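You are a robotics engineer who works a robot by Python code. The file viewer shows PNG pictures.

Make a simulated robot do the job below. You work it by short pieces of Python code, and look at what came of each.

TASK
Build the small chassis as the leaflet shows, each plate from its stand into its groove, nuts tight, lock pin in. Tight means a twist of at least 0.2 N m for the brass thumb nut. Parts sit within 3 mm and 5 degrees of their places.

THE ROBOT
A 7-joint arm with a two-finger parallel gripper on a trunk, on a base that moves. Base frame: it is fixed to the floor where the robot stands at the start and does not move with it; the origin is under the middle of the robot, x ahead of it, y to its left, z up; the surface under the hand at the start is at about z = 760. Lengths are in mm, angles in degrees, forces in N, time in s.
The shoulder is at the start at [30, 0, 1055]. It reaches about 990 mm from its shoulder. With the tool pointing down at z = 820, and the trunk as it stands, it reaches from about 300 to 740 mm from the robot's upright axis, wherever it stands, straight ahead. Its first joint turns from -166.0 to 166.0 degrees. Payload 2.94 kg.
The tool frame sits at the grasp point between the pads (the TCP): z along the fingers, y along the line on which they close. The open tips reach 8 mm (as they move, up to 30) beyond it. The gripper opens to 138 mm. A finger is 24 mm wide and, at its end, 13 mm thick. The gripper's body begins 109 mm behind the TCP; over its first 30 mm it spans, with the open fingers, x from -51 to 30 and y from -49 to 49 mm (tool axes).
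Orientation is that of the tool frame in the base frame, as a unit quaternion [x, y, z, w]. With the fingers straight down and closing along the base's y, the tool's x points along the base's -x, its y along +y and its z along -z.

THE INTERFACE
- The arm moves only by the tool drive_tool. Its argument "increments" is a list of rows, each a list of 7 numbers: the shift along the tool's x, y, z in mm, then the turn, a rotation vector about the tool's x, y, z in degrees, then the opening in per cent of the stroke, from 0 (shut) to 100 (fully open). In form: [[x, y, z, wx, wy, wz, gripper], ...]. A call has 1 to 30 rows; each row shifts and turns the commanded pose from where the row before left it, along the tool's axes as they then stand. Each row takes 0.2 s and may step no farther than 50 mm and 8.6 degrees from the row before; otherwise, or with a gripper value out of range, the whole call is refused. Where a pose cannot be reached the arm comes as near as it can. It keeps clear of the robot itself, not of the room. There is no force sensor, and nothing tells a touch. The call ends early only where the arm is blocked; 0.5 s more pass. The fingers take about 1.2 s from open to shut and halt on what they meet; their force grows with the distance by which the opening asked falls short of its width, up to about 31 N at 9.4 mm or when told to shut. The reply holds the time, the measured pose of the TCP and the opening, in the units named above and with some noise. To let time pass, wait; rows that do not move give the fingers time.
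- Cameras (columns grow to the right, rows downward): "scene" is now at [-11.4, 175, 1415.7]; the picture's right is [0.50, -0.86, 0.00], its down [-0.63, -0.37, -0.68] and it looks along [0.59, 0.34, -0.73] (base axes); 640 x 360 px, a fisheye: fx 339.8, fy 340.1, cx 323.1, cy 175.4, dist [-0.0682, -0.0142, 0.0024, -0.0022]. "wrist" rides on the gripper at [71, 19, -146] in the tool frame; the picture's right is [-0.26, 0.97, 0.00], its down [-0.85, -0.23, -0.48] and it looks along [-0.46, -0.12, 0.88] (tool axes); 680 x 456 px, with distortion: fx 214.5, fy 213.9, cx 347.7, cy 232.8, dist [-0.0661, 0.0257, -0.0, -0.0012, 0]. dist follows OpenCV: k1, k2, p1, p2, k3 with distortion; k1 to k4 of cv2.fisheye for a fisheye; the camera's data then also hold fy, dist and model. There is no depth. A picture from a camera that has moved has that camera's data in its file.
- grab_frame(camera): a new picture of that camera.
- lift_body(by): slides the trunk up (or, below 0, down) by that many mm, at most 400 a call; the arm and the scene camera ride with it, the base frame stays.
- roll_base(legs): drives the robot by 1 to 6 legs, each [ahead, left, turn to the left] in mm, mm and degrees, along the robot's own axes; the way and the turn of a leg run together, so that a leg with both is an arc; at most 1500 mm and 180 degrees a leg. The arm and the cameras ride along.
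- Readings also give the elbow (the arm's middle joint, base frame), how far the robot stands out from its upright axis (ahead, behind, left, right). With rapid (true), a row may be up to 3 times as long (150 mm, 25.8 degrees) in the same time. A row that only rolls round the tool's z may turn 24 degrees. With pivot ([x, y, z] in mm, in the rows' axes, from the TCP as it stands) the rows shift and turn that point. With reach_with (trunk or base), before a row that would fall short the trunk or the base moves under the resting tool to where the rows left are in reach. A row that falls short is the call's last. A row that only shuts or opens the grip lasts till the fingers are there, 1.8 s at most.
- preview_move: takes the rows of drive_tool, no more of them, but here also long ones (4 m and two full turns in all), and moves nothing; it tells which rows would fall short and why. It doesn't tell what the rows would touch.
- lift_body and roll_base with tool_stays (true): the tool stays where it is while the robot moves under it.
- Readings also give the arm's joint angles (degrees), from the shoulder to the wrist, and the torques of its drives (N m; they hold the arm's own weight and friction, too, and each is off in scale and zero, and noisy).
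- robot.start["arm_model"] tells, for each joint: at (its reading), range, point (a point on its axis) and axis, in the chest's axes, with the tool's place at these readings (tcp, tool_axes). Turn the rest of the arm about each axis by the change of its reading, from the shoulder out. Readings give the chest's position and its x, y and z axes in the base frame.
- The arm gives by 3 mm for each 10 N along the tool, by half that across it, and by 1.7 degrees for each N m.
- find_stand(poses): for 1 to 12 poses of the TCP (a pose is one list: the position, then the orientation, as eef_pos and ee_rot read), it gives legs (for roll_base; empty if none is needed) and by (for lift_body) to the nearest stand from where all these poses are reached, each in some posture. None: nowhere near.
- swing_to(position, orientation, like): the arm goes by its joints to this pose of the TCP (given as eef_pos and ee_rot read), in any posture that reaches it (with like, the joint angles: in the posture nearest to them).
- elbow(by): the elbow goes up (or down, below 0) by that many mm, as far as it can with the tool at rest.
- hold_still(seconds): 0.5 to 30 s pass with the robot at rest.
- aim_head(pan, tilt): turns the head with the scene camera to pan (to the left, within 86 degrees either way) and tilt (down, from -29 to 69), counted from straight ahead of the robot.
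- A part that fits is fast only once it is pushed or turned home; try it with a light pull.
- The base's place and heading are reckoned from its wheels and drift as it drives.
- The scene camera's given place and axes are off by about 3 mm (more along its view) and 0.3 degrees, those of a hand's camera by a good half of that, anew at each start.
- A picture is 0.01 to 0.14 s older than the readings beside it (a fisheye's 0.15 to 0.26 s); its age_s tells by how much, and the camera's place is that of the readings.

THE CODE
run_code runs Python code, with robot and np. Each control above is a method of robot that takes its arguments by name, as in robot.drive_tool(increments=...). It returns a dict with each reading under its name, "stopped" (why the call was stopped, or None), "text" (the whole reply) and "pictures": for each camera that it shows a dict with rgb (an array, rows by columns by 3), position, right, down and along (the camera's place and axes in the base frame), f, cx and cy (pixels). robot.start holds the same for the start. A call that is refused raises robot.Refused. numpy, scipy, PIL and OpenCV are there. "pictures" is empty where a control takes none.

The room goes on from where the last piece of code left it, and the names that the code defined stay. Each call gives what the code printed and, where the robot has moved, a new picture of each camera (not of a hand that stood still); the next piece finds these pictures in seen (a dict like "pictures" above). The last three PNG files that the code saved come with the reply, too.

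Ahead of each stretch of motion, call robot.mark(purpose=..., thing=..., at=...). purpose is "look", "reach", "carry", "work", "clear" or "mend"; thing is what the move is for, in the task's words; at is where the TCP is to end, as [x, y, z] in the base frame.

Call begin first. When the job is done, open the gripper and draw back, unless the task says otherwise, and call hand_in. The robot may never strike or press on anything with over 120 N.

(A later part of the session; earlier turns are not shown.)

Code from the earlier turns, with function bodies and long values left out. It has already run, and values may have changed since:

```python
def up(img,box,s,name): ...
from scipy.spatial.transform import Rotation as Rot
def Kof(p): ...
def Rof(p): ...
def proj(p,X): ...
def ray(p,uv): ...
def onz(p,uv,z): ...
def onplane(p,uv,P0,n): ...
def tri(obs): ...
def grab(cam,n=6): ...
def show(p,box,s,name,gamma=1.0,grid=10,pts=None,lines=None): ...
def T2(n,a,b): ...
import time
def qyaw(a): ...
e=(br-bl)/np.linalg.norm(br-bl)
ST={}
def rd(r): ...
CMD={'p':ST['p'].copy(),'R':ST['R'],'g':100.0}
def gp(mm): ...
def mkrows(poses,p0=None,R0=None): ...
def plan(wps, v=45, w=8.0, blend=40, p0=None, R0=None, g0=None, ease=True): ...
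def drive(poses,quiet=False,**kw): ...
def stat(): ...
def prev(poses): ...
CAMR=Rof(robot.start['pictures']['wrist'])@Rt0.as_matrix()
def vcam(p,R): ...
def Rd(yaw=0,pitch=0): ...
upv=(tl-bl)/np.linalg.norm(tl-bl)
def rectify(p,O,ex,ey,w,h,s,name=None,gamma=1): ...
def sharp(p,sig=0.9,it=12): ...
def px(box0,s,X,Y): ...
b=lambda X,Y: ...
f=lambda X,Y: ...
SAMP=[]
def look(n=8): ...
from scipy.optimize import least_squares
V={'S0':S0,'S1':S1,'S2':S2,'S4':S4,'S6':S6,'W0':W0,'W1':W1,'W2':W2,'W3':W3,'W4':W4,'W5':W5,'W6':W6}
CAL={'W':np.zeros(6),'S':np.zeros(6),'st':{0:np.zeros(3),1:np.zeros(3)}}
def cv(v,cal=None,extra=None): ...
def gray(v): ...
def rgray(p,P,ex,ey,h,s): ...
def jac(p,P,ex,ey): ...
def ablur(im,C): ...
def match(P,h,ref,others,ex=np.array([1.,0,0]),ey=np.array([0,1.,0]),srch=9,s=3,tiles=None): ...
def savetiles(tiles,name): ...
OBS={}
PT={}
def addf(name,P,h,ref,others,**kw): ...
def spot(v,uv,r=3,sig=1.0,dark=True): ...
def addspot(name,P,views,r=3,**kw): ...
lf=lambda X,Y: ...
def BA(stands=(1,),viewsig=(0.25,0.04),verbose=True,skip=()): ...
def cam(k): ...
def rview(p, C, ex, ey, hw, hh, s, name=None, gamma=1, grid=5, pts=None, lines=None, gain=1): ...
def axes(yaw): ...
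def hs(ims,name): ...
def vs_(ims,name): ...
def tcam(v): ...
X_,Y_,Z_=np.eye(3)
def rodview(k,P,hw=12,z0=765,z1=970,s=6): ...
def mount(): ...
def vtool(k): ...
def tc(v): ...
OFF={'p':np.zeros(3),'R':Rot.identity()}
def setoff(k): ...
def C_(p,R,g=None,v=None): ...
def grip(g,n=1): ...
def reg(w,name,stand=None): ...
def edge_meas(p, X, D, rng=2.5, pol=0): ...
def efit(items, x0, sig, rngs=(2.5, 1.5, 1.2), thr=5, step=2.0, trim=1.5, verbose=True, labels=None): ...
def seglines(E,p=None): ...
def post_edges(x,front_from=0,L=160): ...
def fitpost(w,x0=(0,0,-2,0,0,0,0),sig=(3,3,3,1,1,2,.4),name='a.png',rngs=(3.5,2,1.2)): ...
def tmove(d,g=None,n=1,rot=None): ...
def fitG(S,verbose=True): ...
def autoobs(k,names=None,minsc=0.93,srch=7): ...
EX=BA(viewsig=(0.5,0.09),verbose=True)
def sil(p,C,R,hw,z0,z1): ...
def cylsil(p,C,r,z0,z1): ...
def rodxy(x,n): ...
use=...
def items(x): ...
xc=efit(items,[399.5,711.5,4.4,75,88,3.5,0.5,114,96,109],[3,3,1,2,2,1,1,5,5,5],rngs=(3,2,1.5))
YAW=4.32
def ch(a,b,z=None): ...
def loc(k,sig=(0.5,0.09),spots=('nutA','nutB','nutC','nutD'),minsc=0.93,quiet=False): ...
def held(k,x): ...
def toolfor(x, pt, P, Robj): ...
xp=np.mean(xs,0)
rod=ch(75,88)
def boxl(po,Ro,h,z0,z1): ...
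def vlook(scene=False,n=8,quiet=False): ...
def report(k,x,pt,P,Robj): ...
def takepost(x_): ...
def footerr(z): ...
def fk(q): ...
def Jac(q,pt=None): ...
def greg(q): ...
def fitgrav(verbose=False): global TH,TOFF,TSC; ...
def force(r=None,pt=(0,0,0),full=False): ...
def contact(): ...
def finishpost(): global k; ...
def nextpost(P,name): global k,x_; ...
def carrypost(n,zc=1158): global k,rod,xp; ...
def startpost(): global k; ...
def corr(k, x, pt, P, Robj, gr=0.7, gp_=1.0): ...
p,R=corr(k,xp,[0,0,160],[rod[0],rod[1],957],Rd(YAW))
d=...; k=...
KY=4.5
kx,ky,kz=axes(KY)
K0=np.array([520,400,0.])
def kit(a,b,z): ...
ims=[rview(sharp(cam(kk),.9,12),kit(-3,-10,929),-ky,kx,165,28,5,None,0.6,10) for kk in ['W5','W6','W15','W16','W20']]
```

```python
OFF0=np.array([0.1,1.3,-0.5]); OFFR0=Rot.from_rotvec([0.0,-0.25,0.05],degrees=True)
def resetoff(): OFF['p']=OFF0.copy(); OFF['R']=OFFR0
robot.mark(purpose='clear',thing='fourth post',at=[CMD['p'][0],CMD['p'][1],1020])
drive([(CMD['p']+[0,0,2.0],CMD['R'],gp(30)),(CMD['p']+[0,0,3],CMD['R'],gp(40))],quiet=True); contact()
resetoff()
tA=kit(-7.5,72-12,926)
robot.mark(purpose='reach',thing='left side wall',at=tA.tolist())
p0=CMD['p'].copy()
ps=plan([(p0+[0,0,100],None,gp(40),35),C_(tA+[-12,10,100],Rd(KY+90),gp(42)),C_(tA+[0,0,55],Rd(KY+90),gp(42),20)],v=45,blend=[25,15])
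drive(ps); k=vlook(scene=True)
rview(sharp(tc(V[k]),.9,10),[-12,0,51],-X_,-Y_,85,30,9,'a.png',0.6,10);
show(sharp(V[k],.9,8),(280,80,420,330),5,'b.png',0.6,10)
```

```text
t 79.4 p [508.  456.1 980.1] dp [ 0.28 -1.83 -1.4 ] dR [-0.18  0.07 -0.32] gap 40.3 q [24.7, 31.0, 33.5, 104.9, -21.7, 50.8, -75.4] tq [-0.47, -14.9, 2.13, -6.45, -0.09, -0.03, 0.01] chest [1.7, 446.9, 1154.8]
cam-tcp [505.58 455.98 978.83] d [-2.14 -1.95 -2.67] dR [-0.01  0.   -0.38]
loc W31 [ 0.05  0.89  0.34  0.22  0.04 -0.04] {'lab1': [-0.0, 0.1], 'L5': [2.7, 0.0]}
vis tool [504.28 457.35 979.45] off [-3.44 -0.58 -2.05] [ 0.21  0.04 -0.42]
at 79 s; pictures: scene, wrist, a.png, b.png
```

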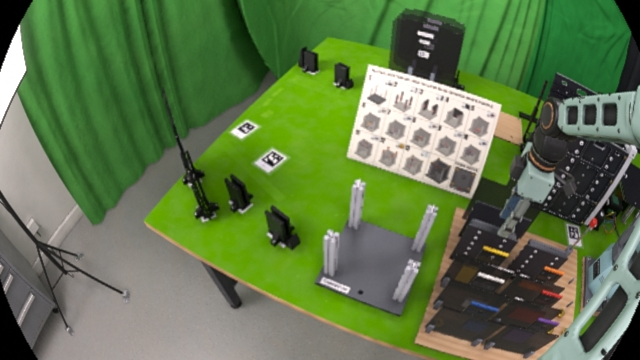

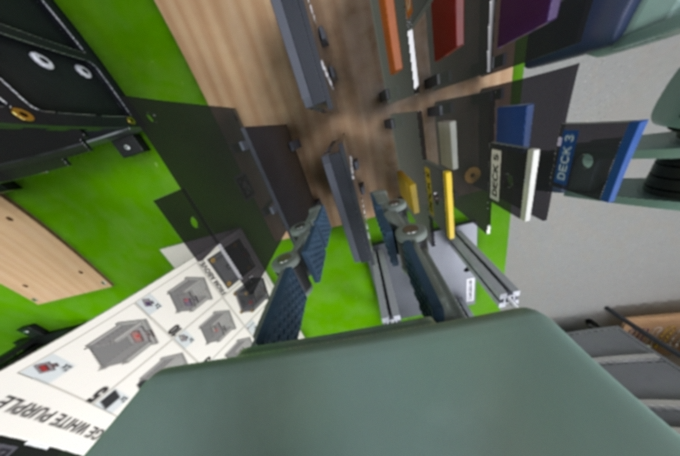

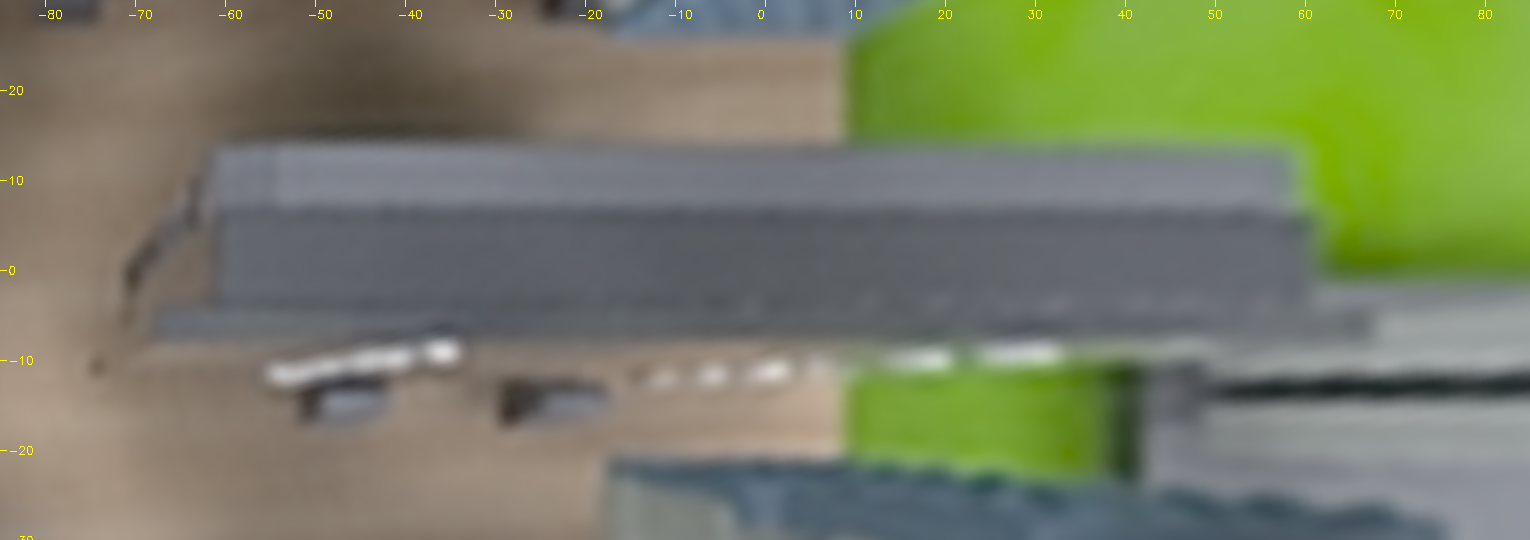

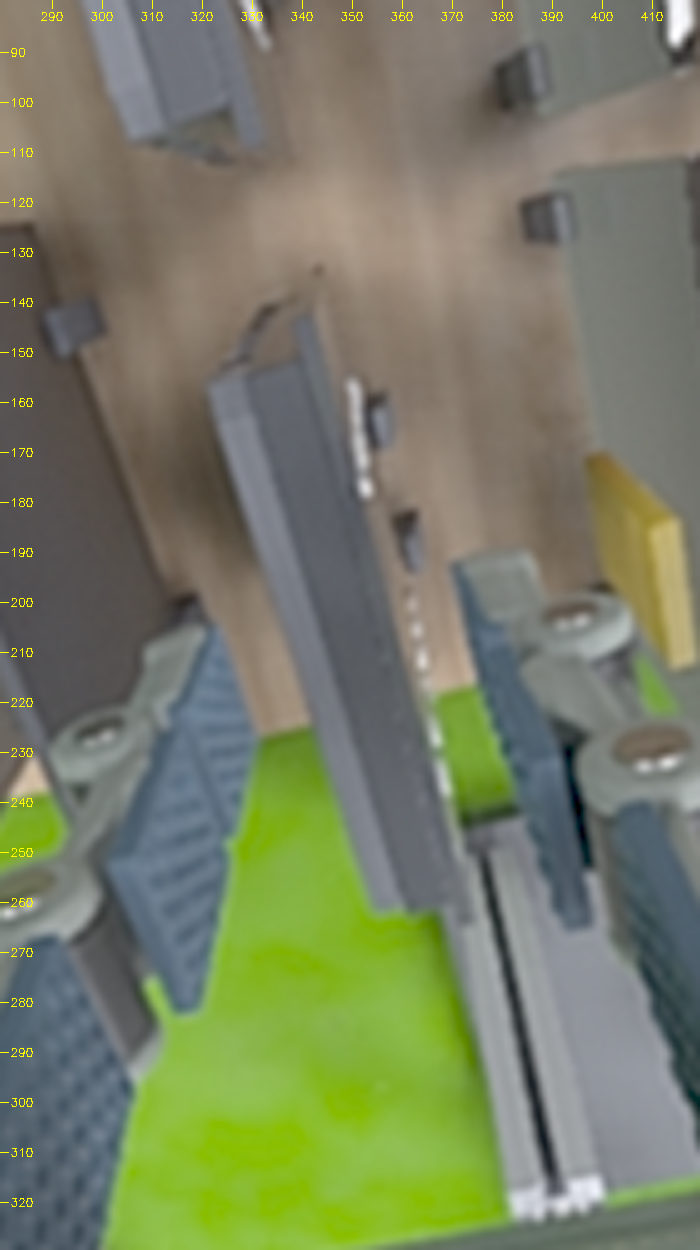

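```python
OBS['L5'].pop('W31',None)
OBS['nutD']['W31']=spot(V['W31'],proj(cv(V['W31']),PT['nutD']),4)
for kk in ['W15','W20','W25']:
    for n in ['nutA','nutB','nutC']: OBS[n][kk]=spot(V[kk],proj(cv(V[kk]),PT[n]),3)
for kk in ['W11','W12','W13','W16','W17','W18','W19','W21','W22','W23','W26','W27','W30']:
    OBS['nutD'][kk]=spot(V[kk],proj(cv(V[kk]),PT['nutD']),2)
tiles=[]; kw=dict(ex=e,ey=-upv,srch=8,s=2)
addf('L5t',lf(1390,215),17,'W4',['W31'],**kw)
addf('L10',lf(1300,640),36,'W4',['W31','W3','W16','S6'],**kw)
addf('Ltit',lf(1320,115),22,'W4',['W31'],**kw)
addf('L5',lf(1300,340),36,'W4',['W31','W3','W9','S2','S6'],**kw)
addf('L9',lf(1020,610),36,'W4',['W31','W3','W16','S6'],**kw)
addf('hole2',tri([(cam('W31'),(194,222)),(cam('W5'),(376.5,229.5)),(cam('W16'),(250,275))][:2])[0],9,'W31',['W5'],ex=ky,ey=kz,srch=5)
savetiles(tiles,'a.png')
OBS.pop('hole2')
keep=['S0','S1','S2','S6','S10','W0','W1','W2','W3','W4','W5','W6','W7','W9','W10','W11','W14','W15','W16','W19','W20','W21','W24','W25','W26','W30','W31']
def BAk(keep,**kw):
    global OBS
    full=OBS; OBS={n:{k:u for k,u in o.items() if k in keep} for n,o in full.items()}
    try: ex=BA(**kw)
    finally: OBS=full
    EX.update(ex)
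t0=time.time(); BAk(keep,viewsig=(0.5,0.08),verbose=True); print(time.time()-t0)
```

```text
L5t [855.33 557.84 987.74] {'W31': 0.96}
L10 [791.06 579.77 877.54] {'W31': 1.0, 'W3': 1.0, 'W16': 1.0, 'S6': 1.0}
Ltit [ 868.41  579.75 1013.61] {'W31': 0.9}
L5 [834.66 584.   954.39] {'W31': 0.97, 'W3': 0.97, 'W9': 0.96, 'S2': 0.97, 'S6': 0.97}
L9 [788.8  662.51 883.34] {'W31': 1.0, 'W3': 1.0, 'W16': 0.77, 'S6': 0.99}
hole2 [654.65 442.55 942.32] {'W5': 0.99}
W [-0.92  2.01 -1.71  0.04  0.08  0.04] +- [0.53 0.72 0.99 0.05 0.04 0.04]
S [ 2.05 -0.85 -1.44  0.13  0.01 -0.36] +- [0.95 1.28 1.   0.07 0.06 0.06]
{1: array([0., 0., 0.]), 0: array([-0.25, -5.11,  0.2 ])}
S0 [-0.13 -0.15 -0.08  0.01  0.01 -0.01] {'tag1': [-0.1, -0.0], 'tag2': [-0.1, -0.0], 'hole': [0.2, 0.2], 'lab1': [0.1, -0.0], 'nutA': [-0.2, 0.0], 'nutB': [-0.1, -0.0], 'nutC': [-0.4, 0.1], 'P1': [0.2, 0.0], 'P2': [0.1, 0.0], 'P3': [-0.1, -0.1], 'kitlab': [0.1, -0.0], 'L11': [-0.0, 0.1], 'L12': [0.0, 0.1], 'L3': [0.0, -0.3], 'L8': [0.1, -0.1]}
S1 [-0.12 -0.2   0.33  0.02 -0.04 -0.01] {'tag0': [0.2, 0.0], 'tag1': [-0.1, 0.1], 'tag2': [-0.2, -0.1], 'hole': [-0.2, -0.0], 'lab1': [-0.0, -0.1], 'kitlab': [0.1, 0.1], 'L11': [-0.0, 0.1], 'L12': [0.1, 0.0], 'L3': [0.0, -0.2], 'L8': [0.1, -0.0]}
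S10 [ 0.04  0.06 -0.05 -0.01  0.01 -0.01] {'tag1': [0.0, 0.1], 'tag2': [-0.0, 0.1], 'hole': [-0.1, -0.1], 'lab1': [-0.0, -0.1], 'L12': [0.1, 0.1], 'L14': [-0.0, -0.0], 'L15': [-0.0, 0.0], 'L3': [0.0, -0.1], 'L8': [0.0, 0.0]}
S2 [ 0.17  0.24 -0.13  0.01  0.02  0.04] {'tag1': [0.1, 0.1], 'tag2': [0.0, 0.1], 'hole': [-0.1, -0.2], 'lab1': [-0.1, -0.1], 'P1': [-0.0, -0.1], 'L14': [-0.1, 0.1], 'L15': [0.0, 0.1], 'L8': [0.0, 0.0], 'L5': [0.0, -0.0]}
S6 [ 0.08  0.01 -0.04 -0.01  0.01 -0.03] {'tag1': [0.0, 0.1], 'tag2': [-0.1, 0.0], 'hole': [0.0, -0.2], 'lab1': [-0.1, -0.1], 'L11': [0.1, 0.1], 'L12': [0.1, 0.1], 'L14': [0.0, -0.0], 'L15': [-0.0, 0.0], 'L3': [0.1, -0.1], 'L8': [0.0, 0.0], 'L5': [-0.0, -0.0], 'L10': [-0.0, 0.1], 'L9': [0.0, 0.0]}
W0 [-0.28  0.24  0.44  0.05 -0.01  0.05] {'hole': [0.0, 0.1], 'nutA': [-0.1, -0.0], 'nutB': [-0.0, -0.0], 'nutC': [-0.2, 0.0], 'P1': [0.0, -0.1], 'P2': [0.0, 0.1], 'kitlab': [0.0, -0.0], 'L12': [0.0, 0.0], 'L8': [0.0, -0.0]}
W1 [ 0.53  0.09 -0.91 -0.04 -0.   -0.06] {'hole': [0.1, 0.0], 'lab1': [-0.1, 0.0], 'nutA': [-0.1, 0.1], 'nutB': [0.1, -0.1], 'nutC': [0.0, 0.1], 'P1': [-0.0, -0.1], 'P2': [0.1, 0.0], 'P3': [-0.0, -0.1], 'kitlab': [0.1, 0.0], 'L11': [-0.0, -0.0], 'L3': [-0.0, 0.0]}
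W10 [-0.47 -0.06 -0.03 -0.02  0.11  0.03] {'tag1': [0.0, -0.0], 'tag2': [0.0, -0.1], 'hole': [-0.1, 0.0], 'lab1': [0.0, -0.0], 'P2': [-0.0, -0.0], 'L8': [-0.0, -0.0], 'nutD': [-0.0, 0.0]}
W11 [-0.27 -0.    0.7   0.01  0.03  0.  ] {'tag1': [0.0, 0.0], 'tag2': [0.0, 0.0], 'hole': [-0.0, -0.0], 'lab1': [0.0, 0.0], 'L8': [0.0, 0.0], 'nutD': [-0.1, -0.0]}
W14 [ 0.54  0.28 -0.93 -0.04 -0.04 -0.06] {'tag1': [-0.1, -0.0], 'tag2': [-0.0, 0.0], 'hole': [0.1, 0.1], 'lab1': [-0.0, -0.1]}
W15 [-0.35  0.12 -0.13  0.03  0.05 -0.  ] {'nutA': [-0.1, -0.0], 'nutB': [-0.1, -0.1], 'nutC': [0.1, 0.0]}
W16 [-0.15  0.4   0.09 -0.03  0.03  0.02] {'tag0': [-0.1, 0.1], 'tag1': [-0.0, 0.0], 'tag2': [-0.0, -0.0], 'hole': [0.0, -0.1], 'lab1': [-0.0, 0.0], 'P2': [0.0, 0.1], 'L11': [0.0, 0.0], 'L12': [-0.0, 0.0], 'nutD': [0.1, -0.1], 'L10': [0.0, -0.1]}
W19 [ 0.3   0.3  -0.09  0.07 -0.06 -0.02] {'L11': [0.0, 0.0], 'nutD': [0.0, 0.0]}
W2 [ 0.57  0.24 -0.35  0.05 -0.03  0.04] {'tag2': [-0.1, 0.0], 'hole': [-0.0, -0.0], 'lab1': [0.2, 0.0], 'P1': [-0.1, 0.1], 'P2': [0.1, -0.2], 'P3': [-0.0, 0.0], 'L11': [0.0, 0.0], 'L12': [0.0, -0.0], 'L14': [0.1, -0.0], 'L15': [0.0, -0.1], 'nutD': [-0.1, 0.0]}
W20 [-0.02 -0.47  0.31 -0.03 -0.02 -0.  ] {'tag0': [0.0, -0.0], 'nutA': [-0.1, -0.0], 'nutB': [0.1, 0.1], 'nutC': [-0.1, -0.0], 'L15': [0.0, 0.0]}
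W21 [-0.32  0.24  0.36 -0.06  0.   -0.04] {'tag0': [-0.1, 0.0], 'tag1': [-0.0, -0.0], 'tag2': [-0.0, 0.1], 'hole': [0.0, -0.2], 'lab1': [0.1, -0.1], 'L12': [0.0, -0.0], 'L14': [0.0, 0.0], 'nutD': [-0.1, 0.3]}
W24 [-0.12 -0.12 -0.21 -0.06  0.05 -0.06] {'tag1': [0.0, -0.0], 'tag2': [-0.0, 0.0], 'hole': [-0.0, -0.0], 'lab1': [0.0, -0.0]}
W25 [-0.45  0.67  0.48  0.11  0.08  0.02] {'tag0': [0.0, 0.0], 'nutA': [0.0, -0.2], 'nutB': [-0.0, 0.2], 'nutC': [0.0, -0.1]}
W26 [-0.23 -0.69  0.28  0.04  0.01  0.08] {'tag0': [0.0, -0.1], 'tag1': [-0.0, 0.1], 'tag2': [0.1, -0.0], 'hole': [-0.2, 0.0], 'lab1': [-0.0, 0.0], 'L11': [-0.0, 0.0], 'L14': [0.1, 0.0], 'L15': [0.0, -0.0], 'nutD': [-0.2, -0.0]}
W3 [ 0.05 -0.29  0.15 -0.06 -0.01 -0.06] {'tag1': [0.1, -0.0], 'tag2': [-0.1, -0.0], 'L11': [-0.0, 0.0], 'L12': [-0.0, 0.0], 'L14': [0.0, -0.1], 'L8': [-0.0, 0.0], 'L5': [0.0, -0.0], 'L10': [-0.0, 0.1], 'L9': [-0.0, -0.0]}
W30 [ 0.72 -0.55 -0.37 -0.02 -0.12  0.02] {'tag1': [0.0, 0.0], 'hole': [-0.0, -0.0], 'lab1': [-0.1, 0.1], 'nutD': [0.1, 0.0]}
W31 [ 0.1   0.25 -0.14  0.06  0.05  0.05] {'lab1': [0.1, 0.1], 'L5': [-0.0, 0.0], 'nutD': [-0.1, -0.0], 'L5t': [-0.0, 0.0], 'L10': [-0.0, 0.0], 'Ltit': [0.0, -0.0], 'L9': [0.0, 0.0]}
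W4 [-0.48  0.26 -0.2   0.02  0.04  0.02] {'L11': [0.1, 0.0], 'L12': [0.0, 0.0], 'L14': [-0.1, 0.0], 'L15': [-0.0, 0.0], 'L3': [0.0, -0.2], 'L8': [0.0, 0.0], 'L5': [0.0, -0.1], 'L5t': [0.0, -0.1], 'L10': [0.0, 0.0], 'Ltit': [-0.0, 0.2], 'L9': [0.0, 0.0]}
W5 [ 0.02 -0.46  0.54 -0.1  -0.05  0.01] {'tag0': [0.1, -0.0], 'nutA': [0.2, 0.1], 'nutB': [-0.1, -0.0], 'nutC': [0.0, -0.0], 'P1': [0.0, 0.0], 'P2': [-0.1, -0.1], 'P3': [-0.0, 0.1], 'L11': [0.0, -0.1], 'L12': [0.0, 0.0], 'L3': [-0.0, 0.1], 'L8': [-0.0, -0.1]}
W6 [-0.    0.32 -0.11  0.02  0.03 -0.03] {'tag0': [-0.1, -0.0], 'nutA': [-0.0, 0.1], 'nutB': [-0.0, -0.1], 'nutC': [0.2, 0.0], 'P1': [0.0, 0.0], 'P3': [0.1, -0.0], 'kitlab': [-0.0, -0.0]}
W7 [ 0.35 -0.24 -0.54  0.01  0.02  0.  ] {'tag0': [0.0, -0.1], 'nutA': [0.1, 0.1], 'nutB': [0.0, 0.1], 'nutC': [-0.1, -0.0], 'P3': [-0.0, -0.0]}
W9 [-0.07 -0.48  0.63 -0.01 -0.05 -0.04] {'tag0': [0.0, 0.0], 'tag1': [0.0, 0.1], 'tag2': [0.0, 0.0], 'hole': [-0.1, -0.1], 'lab1': [-0.1, -0.0], 'P2': [0.0, 0.0], 'L11': [-0.0, 0.1], 'L14': [-0.0, -0.0], 'L5': [-0.1, 0.4], 'nutD': [0.0, -0.1]}
{'tag0': [772.9, 108.2, 763.4], 'tag1': [575.6, 1140.4, 763.8], 'tag2': [658.1, 1324.7, 764.0], 'hole': [303.2, 701.9, 779.0], 'lab1': [294.1, 734.6, 779.3], 'nutA': [396.0, 172.8, 784.0], 'nutB': [456.2, 142.9, 784.6], 'nutC': [400.9, 108.0, 784.0], 'P1': [486.0, 179.6, 930.6], 'P2': [490.3, 108.1, 930.2], 'P3': [565.6, 185.8, 930.9], 'kitlab': [284.6, 136.2, 770.2], 'L11': [722.7, 895.3, 806.7], 'L12': [729.8, 814.8, 808.4], 'L14': [743.7, 656.3, 812.2], 'L15': [751.0, 575.3, 813.5], 'L3': [824.4, 742.2, 963.4], 'L8': [780.1, 737.8, 885.3], 'L5': [833.4, 582.9, 957.3], 'nutD': [310.3, 500.2, 784.9], 'L5t': [853.9, 558.4, 989.5], 'L10': [789.7, 578.9, 880.8], 'Ltit': [867.0, 580.1, 1015.3], 'L9': [787.3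, 661.0, 886.9]}
24.64734721183777
at 79 s; pictures: a.png
```

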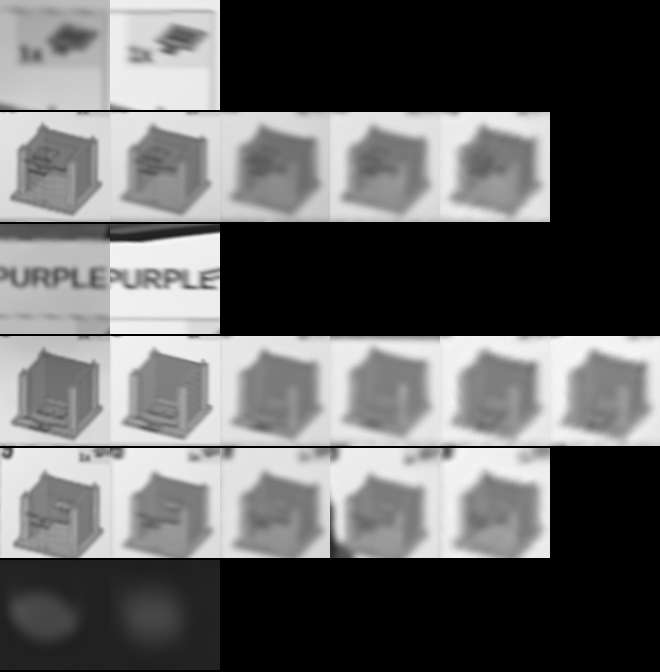

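```python
cs=np.array([w['tR'].inv().apply(w['position']-w['ep']) for w in SAMP]); print(cs.mean(0),cs.std(0)/np.sqrt(len(cs)))
print('rot',np.mean([(w['eR'].inv()*w['tR']).as_rotvec(degrees=True) for w in SAMP],0))
CAMp=cs.mean(0)
import inspect
def BA(viewsig=(0.5,0.08),verbose=True,skip=()):
    from scipy.sparse import lil_matrix
    names=[n for n in OBS if len(OBS[n])>1 and n not in skip]; vs=sorted({k for n in names for k in OBS[n]}); free=[s for s in CAL['st'] if s!=1]
    def unpack(x):
        cal={'W':x[:6],'S':x[6:12],'st':{1:np.zeros(3)}}; i=12
        for s in free: cal['st'][s]=x[i:i+3]; i+=3
        ex={k:x[i+6*j:i+6*j+6] for j,k in enumerate(vs)}; i+=6*len(vs)
        return cal,ex,x[i:].reshape(-1,3)
    idx={k:[i for i,n in enumerate(names) if k in OBS[n]] for k in vs}; uvs={k:np.array([OBS[names[i]][k] for i in idx[k]]) for k in vs}
    def res(x,split=False):
        cal,ex,P=unpack(x); out={k:proj(cv(V[k],cal,ex[k]),P[idx[k]])-uvs[k] for k in vs}
        if split: return out
        r_=np.concatenate([out[k].ravel()/(0.12 if k[0]=='W' else 0.2) for k in vs]); r_=np.sign(r_)*np.sqrt(4*np.log1p(r_**2/4))
        pri=[cal['W']/np.array([1.5,1.5,2.5,.2,.2,.2]),cal['S']/np.array([3,3,5,.3,.3,.3])]+[cal['st'][s]/np.array([10,10,1]) for s in free]+[ex[k]/np.repeat(viewsig,3) for k in vs]+[[((CAMp+CAMR.T@cal['W'][:3])[1]-18.0)/0.2]]
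        return np.concatenate([r_]+pri)
    x0=np.concatenate([CAL['W'],CAL['S']]+[CAL['st'][s] for s in free]+[EX.get(k,np.zeros(6)) for k in vs]+[PT[n] for n in names])
    s=least_squares(res,x0,max_nfev=12); cal,ex,P=unpack(s.x); sd=np.sqrt(np.diag(np.linalg.inv(s.jac.T@s.jac)))
    CAL.update(cal)
    for n,p_ in zip(names,P): PT[n]=p_
    print('W',cal['W'],'+-',sd[:6]); print('S',cal['S'],'+-',sd[6:12]); print(cal['st'])
    o=res(s.x,True); print('outliers',[(k,names[i],np.round(r_,1).tolist()) for k in vs for i,r_ in zip(idx[k],o[k]) if np.abs(r_).max()>0.45])
    if verbose: print({n:PT[n].round(1).tolist() for n in names})
    return ex
BAk(keep); FIX=np.zeros(3); FIX[1]=18.0-mount()[0][1]; print(mount()[0],FIX)
def C2(k):
    c=cam(k); c['cache']=V[k].setdefault('cache',{}); return c
cams={k:C2(k) for k in use}
ZB=PT['hole'][2]
def items(x):
    E=[]; R=Rot.from_euler('z',x[2],degrees=True)
    for k,ns in use.items():
        for n in ns: E+=sil(cams[k],rodxy(x,n),R,x[5]+(x[6] if k[0]=='S' else 0),800,925)
    C=np.r_[x[:2],ZB]
    for k in ['W2','W9','W10']:
        P=lambda a,b:C+R.apply([a,b,0]); f_,b_,w_=x[7:10]
        E+=[(cams[k],P(-f_,-w_+5),P(-f_,w_-5)),(cams[k],P(b_,-w_+30),P(b_,w_-30)),(cams[k],P(-f_+5,w_),P(b_-5,w_)),(cams[k],P(-f_+5,-w_),P(b_-5,-w_))]
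    return E
x0=xc.copy(); x0[:2]+=PT['hole'][:2]-[301.5,703.8]
xc=efit(items,x0,[3,3,1,2,2,1,1,5,5,5],rngs=(2,1.5))
CH=np.r_[xc[:2],ZB]; YAW=xc[2]; RC=Rot.from_euler('z',YAW,degrees=True); print('hole in chassis',RC.inv().apply(PT['hole']-CH))
fitG(SAMP[2:],False)
```

```text
[  70.94   18.35 -146.66] [0.14 0.16 0.14]
rot [-0.02 -0.16 -0.04]
W [-0.24  1.88 -1.73  0.05  0.1   0.05] +- [0.22 0.68 0.97 0.05 0.03 0.04]
S [ 1.38 -1.24 -1.16  0.14 -0.   -0.35] +- [0.74 1.18 0.94 0.07 0.06 0.05]
{1: array([0., 0., 0.]), 0: array([-0.37, -5.17,  0.21])}
outliers []
{'tag0': [772.7, 108.8, 763.6], 'tag1': [575.6, 1140.9, 763.6], 'tag2': [658.2, 1325.3, 763.6], 'hole': [303.2, 702.4, 778.9], 'lab1': [294.1, 735.1, 779.1], 'nutA': [395.9, 173.4, 784.1], 'nutB': [456.2, 143.5, 784.7], 'nutC': [400.9, 108.6, 784.2], 'P1': [486.0, 180.2, 930.7], 'P2': [490.2, 108.7, 930.4], 'P3': [565.5, 186.4, 930.9], 'kitlab': [284.6, 136.8, 770.3], 'L11': [722.7, 895.8, 806.6], 'L12': [729.8, 815.3, 808.4], 'L14': [743.7, 656.8, 812.2], 'L15': [750.9, 575.8, 813.5], 'L3': [824.4, 742.7, 963.4], 'L8': [780.1, 738.4, 885.3], 'L5': [833.4, 583.4, 957.3], 'nutD': [310.3, 500.7, 784.9], 'L5t': [853.9, 558.9, 989.6], 'L10': [789.7, 579.4, 880.9], 'Ltit': [867.0, 580.6, 1015.4], 'L9': [787.2, 661.5, 886.9]}
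[  70.2    18.   -149.07] [0.   0.11 0.  ]
fit [400.79 710.39   4.34  74.86  88.03   3.78   0.12 118.06  96.94 110.35] +- [0.07 0.06 0.03 0.06 0.07 0.04 0.08 0.15 0.16 0.1 ]
  edge res [-0.7, 0.0, -0.0, 0.1, 0.2, 0.3, -0.1, -0.3, 0.0, -0.0, 0.1, 0.0, 0.5, -0.5, 1.0, -0.2, -0.6, 0.0, -0.1, -0.1, 0.9, -0.3, 0.0, -0.0, -0.1, -0.0, 0.3, -0.2, 0.0, 0.6, -0.4, -0.1, -0.1, -0.0, -0.0, 0.0, 0.3, 0.2, -0.3, -0.1, 0.1, 0.2, 0.0, -0.0, 0.0, -0.3, 0.3, -0.1, -0.1, -0.1, -0.1, 0.1, 0.1, 0.1, -0.2, -0.0, -0.0, 0.1]
hole in chassis [-97.92  -0.6    0.  ]
at 79 s; pictures: none, as the robot has not moved
```

```python
# wall frame: origin on the top edge, middle of the panel; x along, z down, ribs toward -s*y
def wall_top(T,s,hl,hs,ts,tr,b=0,ht=2):
    E=[(T(-hl+1,s*(ht+b),0),T(hl-1,s*(ht+b),0)),(T(-50,-s*ts,0),T(50,-s*ts,0)),(T(-50,-s*(tr+b),0),T(50,-s*(tr+b),0))]
    for e_ in(1,-1): E+=[(T(e_*(hl+b),ht,0),T(e_*(hl+b),-ht,0)),(T(e_*(hs+b),-s*ht,0),T(e_*(hs+b),-s*ts,0))]
    return E
def frameT(p,R): return lambda *a:p+R.apply(a)
cw={k:C2(k) for k in ['W5','W6','W15','W20','W31','W19','W14']}
def itemsW(x):
    E=[]
    for j,(views) in enumerate([['W5','W31','W19','W14'],['W5','W15','W20','W6']]):
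        R=Rd(KY+90+x[8+j]); T=frameT(np.r_[x[2*j:2*j+2],x[4]],R); e_=wall_top(T,1,x[5],x[6],x[7],x[10])
        for k in views:
            sel={'W6':[0,1,2,5,6],'W14':[0,1,2,5,6],'W19':[0,1,2,3,4,6]}.get(k,range(7)); E+=[(cw[k],)+e_[i] for i in sel]
    return E
a0=kit(-16.5,72,0)+[1.6,-1.4,0]; b0=kit(-16.5,-90,0)+[1.6,-1.4,0]
xw=efit(itemsW,[a0[0],a0[1],b0[0],b0[1],930,67,61,13,0,0,20],[3,3,3,3,2,2,2,2,1,1,2],rngs=(2.5,1.5,1.2),trim=1.2)
show(sharp(V['W5'],.9,8),(210,80,460,180),6,'a.png',0.6,10,lines=seglines(itemsW(xw),cw['W5']))
show(sharp(V['W31'],.9,8),(300,120,400,280),7,'b.png',0.6,10,lines=seglines(itemsW(xw),cw['W31']))
TA=frameT(np.r_[xw[0:2],xw[4]],Rd(KY+90+xw[8])); TB=frameT(np.r_[xw[2:4],xw[4]],Rd(KY+90+xw[9]))
ims=[rview(sharp(cam('W19'),.9,10),TA(-61,-10,80),-kx,kz,30,90,5,None,0.5,10),rview(sharp(cam('W14'),.9,10),TA(-61,-10,80),-kx,kz,30,90,5,None,0.5,10),rview(sharp(cam('W25'),.9,10),TB(61,-10,80),kx,kz,30,90,5,None,0.5,10),rview(sharp(cam('W20'),.9,10),TB(0,2,80),-ky,kz,75,90,5,None,0.5,10)]
hs(ims,'c.png')
```

```text
fit [498.74 469.29 511.13 308.12 930.16  67.75  60.83  13.47  -0.19  -0.19  20.43] +- [0.09 0.13 0.09 0.09 0.1  0.14 0.09 0.1  0.11 0.08 0.1 ]
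  edge res [0.0, -0.1, -0.0, 0.2, -0.3, -0.4, -0.4, -0.0, -0.7, -0.5, -0.0, 0.8, -0.6, -0.3, 0.1, 0.9, 0.9, -0.5, 0.2, 0.1, 0.5, 0.1, 0.2, 0.3, 0.6, -0.0, -0.1, -0.4, 0.1, 0.1, -0.8, -0.5, -0.4, 0.1, -0.0, -0.4, 0.4, 0.1, 0.0, -0.1, -0.1, -0.1, 0.2, -0.2, 0.2, -0.0, 0.1, 0.2, 0.1, -0.0, -0.1]
at 79 s; pictures: a.png, b.png, c.png
```

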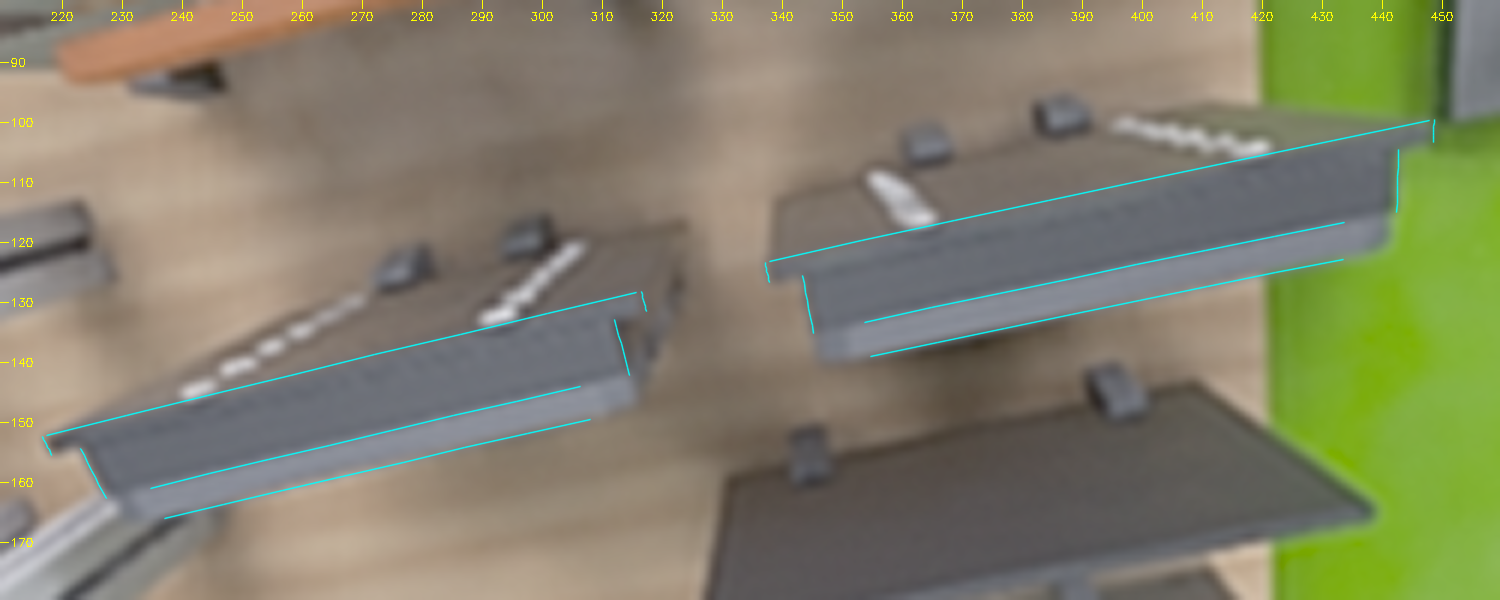

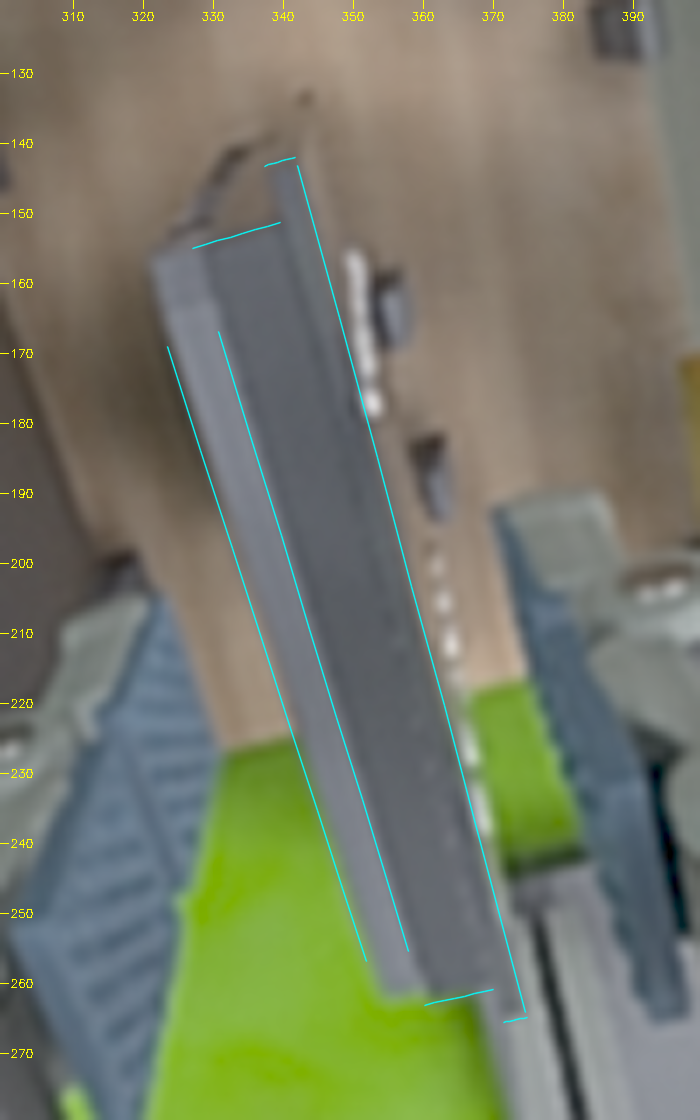

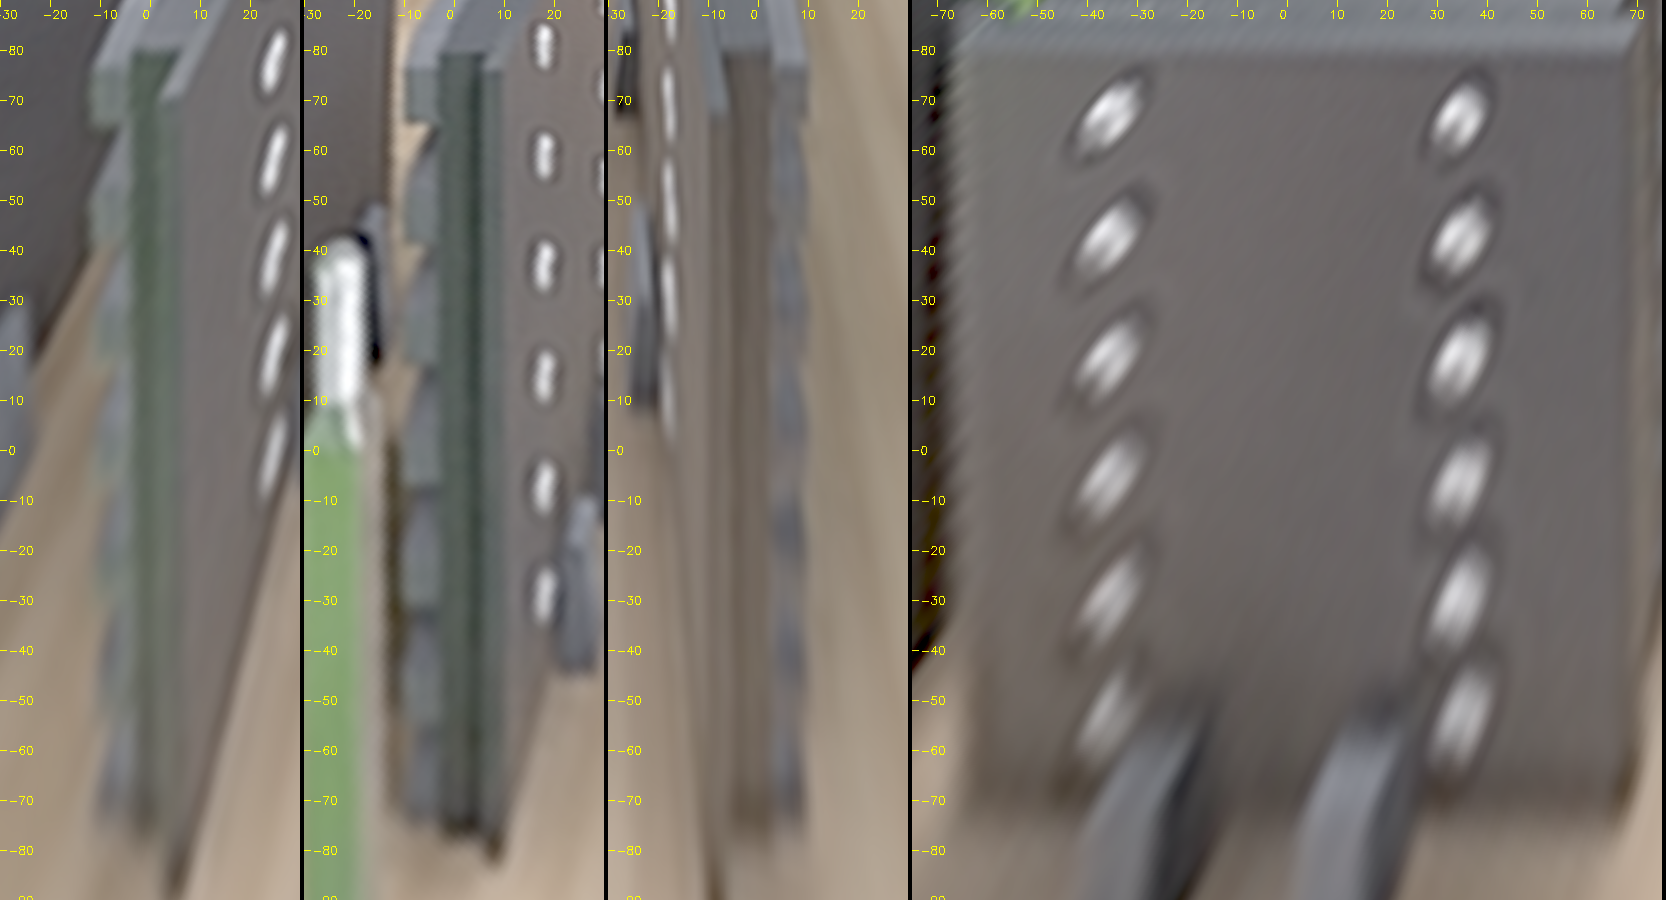

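```python
for nm,T,vs in [('A',TA,[('W5',(352,109.5)),('W5',(402,99)),('W19',(280,198))]),('B',TB,[('W5',(314,118.5)),('W15',(390,128)),('W6',(395,179.5))])]:
    for kk,uv in vs:
        P=onz(cam(kk),uv,770.5); print(nm,kk,'foot of outer face: along, across',(P-T(0,2,0))@ky,(P-T(0,2,0))@kx)
print(vtool('W31'))
```

```text
A W5 foot of outer face: along, across -42.28408499164997 0.8863036099100697
A W5 foot of outer face: along, across 50.406213574708 1.8625491041951225
A W19 foot of outer face: along, across 47.68260621548149 4.074828487302604
B W5 foot of outer face: along, across 46.64320413814606 1.3756303323841463
B W15 foot of outer face: along, across -48.93407721169977 1.5652120137378664
B W6 foot of outer face: along, across -48.40256564254144 3.1053169758916326
(array([506.06, 456.76, 978.57]), Rotation.from_matrix(array([[ 0.07, -1.  , -0.  ],
                            [-1.  , -0.07,  0.  ],
                            [-0.  ,  0.  , -1.  ]])))
at 79 s; pictures: none, as the robot has not moved
```

```python
OFF0=np.array([0.3,0.2,-0.3])
setoff('W31'); OFF['p']=0.5*OFF['p']+0.5*OFF0
tgt=TA(12,-9.7,0); tgt[2]=927
R=Rd(KY+90+xw[8])
drive(plan([C_(tgt+[0,0,36],R,gp(38)),C_(tgt,R,gp(33))],v=18,blend=4))
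k=vlook()
def fitwall(w,x0,s,sig=(3,3,.5,1,1,1.5),name='a.png',extra=None,rngs=(3,2,1.2)):
    p=tc(w); p['cache']=w.setdefault('cache',{})
    def it(x):
        T=frameT(x[:3],Rot.from_rotvec(x[3:6],degrees=True)); E=wall_top(T,s,67.6,60.9,13.4,20.4)
        if extra: E+=extra(T)
        return [(p,A,B) for A,B in E]
    x=efit(it,x0,sig,rngs=rngs,trim=1.2)
    T=frameT(x[:3],Rot.from_rotvec(x[3:6],degrees=True))
    if name: show(sharp(w,.9,8),(295,115,415,300),7,name,0.6,10,lines=seglines(it(x))+[proj(p,np.array([T(67.6,2*s,0),T(67.6,2*s,160),T(67.6,-2*s,160),T(60.9,-2*s,160),T(60.9,-13.4*s,160)]))])
    return x
p,R=vtool(k); x0=np.r_[R.inv().apply(TA(0,0,0)-p),(R.inv()*Rd(KY+90+xw[8])).as_rotvec(degrees=True)]; print(x0)
xa=fitwall(V[k],x0,1)
```

```text
vis tool [506.06 456.76 978.57] off [-1.66 -1.17 -2.93] [ 0.08  0.03 -0.34]
t 81.0 p [509.7 457.5 929.2] dp [-0.29 -1.04  0.59] dR [ 0.08  0.03 -0.27] gap 33.1 q [22.4, 36.1, 30.6, 106.1, -25.2, 44.6, -73.1] tq [0.26, -16.26, 2.67, -6.02, 0.02, 0.1, -0.08] chest [1.9, 446.9, 1154.8]
cam-tcp [508.81 457.86 929.28] d [-1.19 -0.68  0.67] dR [ 0.28  0.09 -0.18]
loc W32 [ 0.21 -0.25 -0.32 -0.07 -0.02 -0.07] {'lab1': [-0.0, -0.0], 'L5': [-0.0, -0.0]}
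vis tool [509.26 457.42 928.87] off [-0.74 -1.12  0.26] [ 0.21  0.07 -0.25]
[-12.65   9.58  -1.25   0.03   0.13   0.08]
fit [-13.4    9.91  -0.76  -1.05   0.5    0.32] +- [0.24 0.09 0.44 0.85 0.36 0.12]
  edge res [0.2, -0.2, -0.1, 0.2, 0.1, 0.2, 0.1]
at 81 s; pictures: scene, wrist, a.png
```

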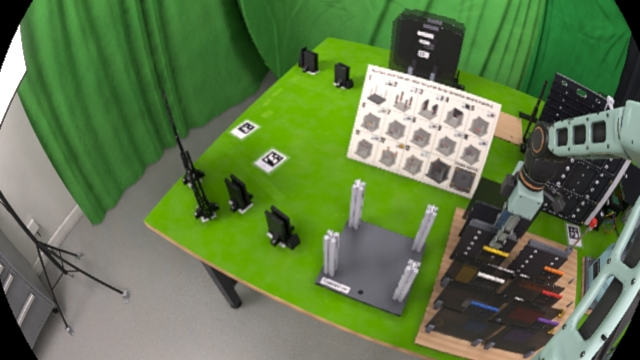

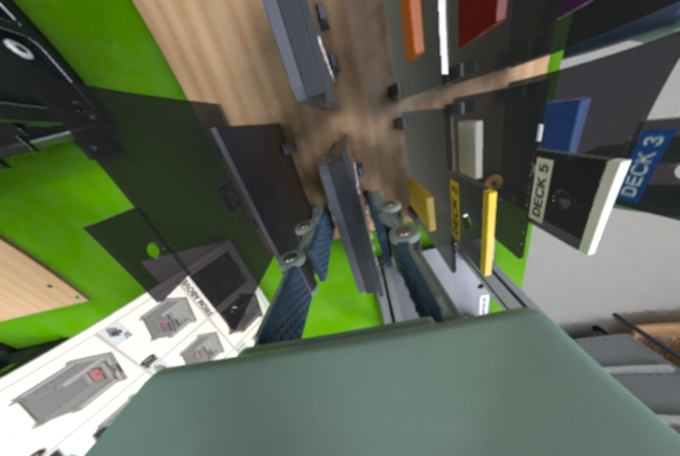

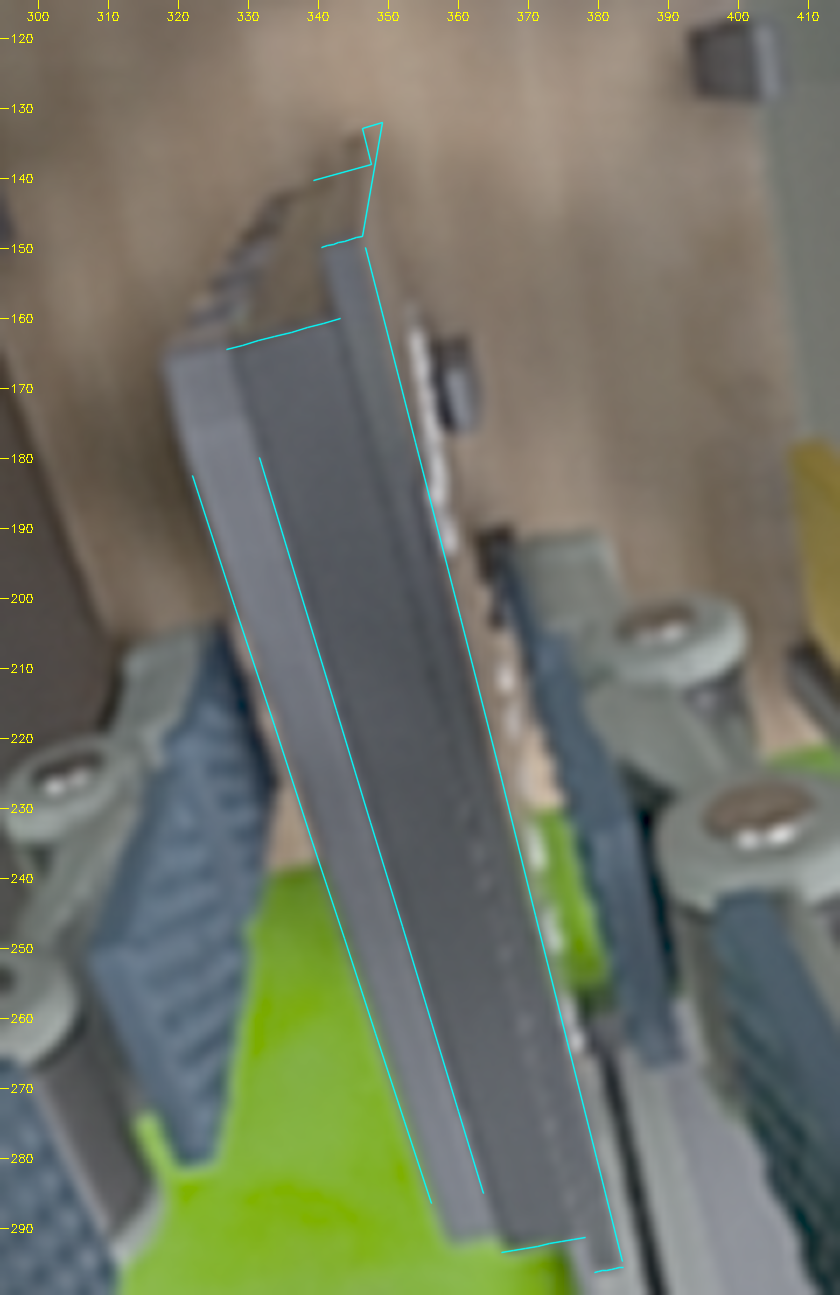

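```python
grip(0); contact(); k=vlook(quiet=True); xa=fitwall(V[k],np.r_[xa[:3],0,0.2,0],1,name=None); force()
pg,Rg=vtool(k); print('wall in hand if it stayed put',Rg.inv().apply(TA(0,0,0)-pg),(Rg.inv()*Rd(KY+90+xw[8])).as_rotvec(degrees=True))
assert 20<ST['gap']<24
xa[3:5]=[0,0.15]
resetoff()
p,R=toolfor(xa,[0,0,160],ch(0,88,962),Rd(YAW))
robot.mark(purpose='carry',thing='left side wall',at=[p[0],p[1],938])
p0=CMD['p'].copy()
drive(plan([(p0+[0,0,45],None,0,22),(np.r_[p0[:2],1158],None,0,40),C_(np.r_[p[:2],1158],R,0),C_(p,R,0,16)],v=42,w=7.5,blend=[3,20,12]))
k=vlook(scene=True)
xa2=fitwall(V[k],xa,1,sig=(2,2,.5,.5,.5,1)); report(k,xa2,[0,0,160],ch(0,88,939),Rd(YAW))
```

```text
t 81.8 p [509.6 457.5 929.3] dp [-0.39 -1.04  0.69] dR [ 0.08  0.03 -0.27] gap 22.0 q [22.4, 36.1, 30.5, 106.1, -25.2, 44.6, -73.1] tq [0.16, -16.58, 2.72, -5.8, 0.0, -0.06, -0.05] chest [1.8, 446.9, 1154.8]
cam-tcp [508.86 457.87 929.29] d [-1.14 -0.67  0.68] dR [ 0.28  0.07 -0.18]
vis tool [509.27 457.45 928.87] off [-0.72 -1.09  0.26] [ 0.21  0.06 -0.25]
fit [-13.38   9.4   -0.58  -0.54   0.44   0.23] +- [0.24 0.1  0.45 0.89 0.37 0.12]
  edge res [0.1, -0.1, -0.0, 0.4, 0.2, 0.3, -0.1]
force on tool (chassis axes) [-0.5 -0.2 -0.1] moment [-0.06 -0.12  0.  ] dtq [ 0.09  0.61  0.34 -0.35  0.09 -0.   -0.01]
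wall in hand if it stayed put [-12.62   9.59  -1.25] [0.02 0.14 0.09]
t 86.7 p [ 379.5  785.8 1120.7] dp [-1.74 -1.71 -0.98] dR [-0.02  0.01  0.18] gap 22.0 q [-16.7, 21.6, 35.8, 92.3, -13.1, 70.5, 50.0] tq [0.27, -16.61, 2.11, -9.01, -0.03, 0.09, -0.07] chest [2.0, 447.1, 1154.6]
cam-tcp [ 380.07  785.28 1121.03] d [-1.17 -2.23 -0.65] dR [-0.04 -0.09  0.2 ]
loc W34 [-0.04  0.18  0.11  0.01 -0.02  0.07] {'tag0': [-0.0, 0.0], 'tag1': [-0.0, -0.0], 'tag2': [0.0, -0.0], 'hole': [-0.1, 0.0], 'lab1': [0.1, -0.0]}
vis tool [ 380.1   785.46 1121.16] off [-1.15 -2.04 -0.52] [-0.03 -0.1   0.27]
fit [-13.14   9.29  -0.34  -0.18   0.26   0.11] +- [0.19 0.09 0.39 0.48 0.3  0.11]
  edge res [0.0, 0.2, -0.1, 0.2, -0.3, 0.4, -0.1]
err (chassis axes) [-2.61 -1.74 22.5 ] tilt [0.16 0.26 0.34]
at 87 s; pictures: scene, wrist, a.png
```

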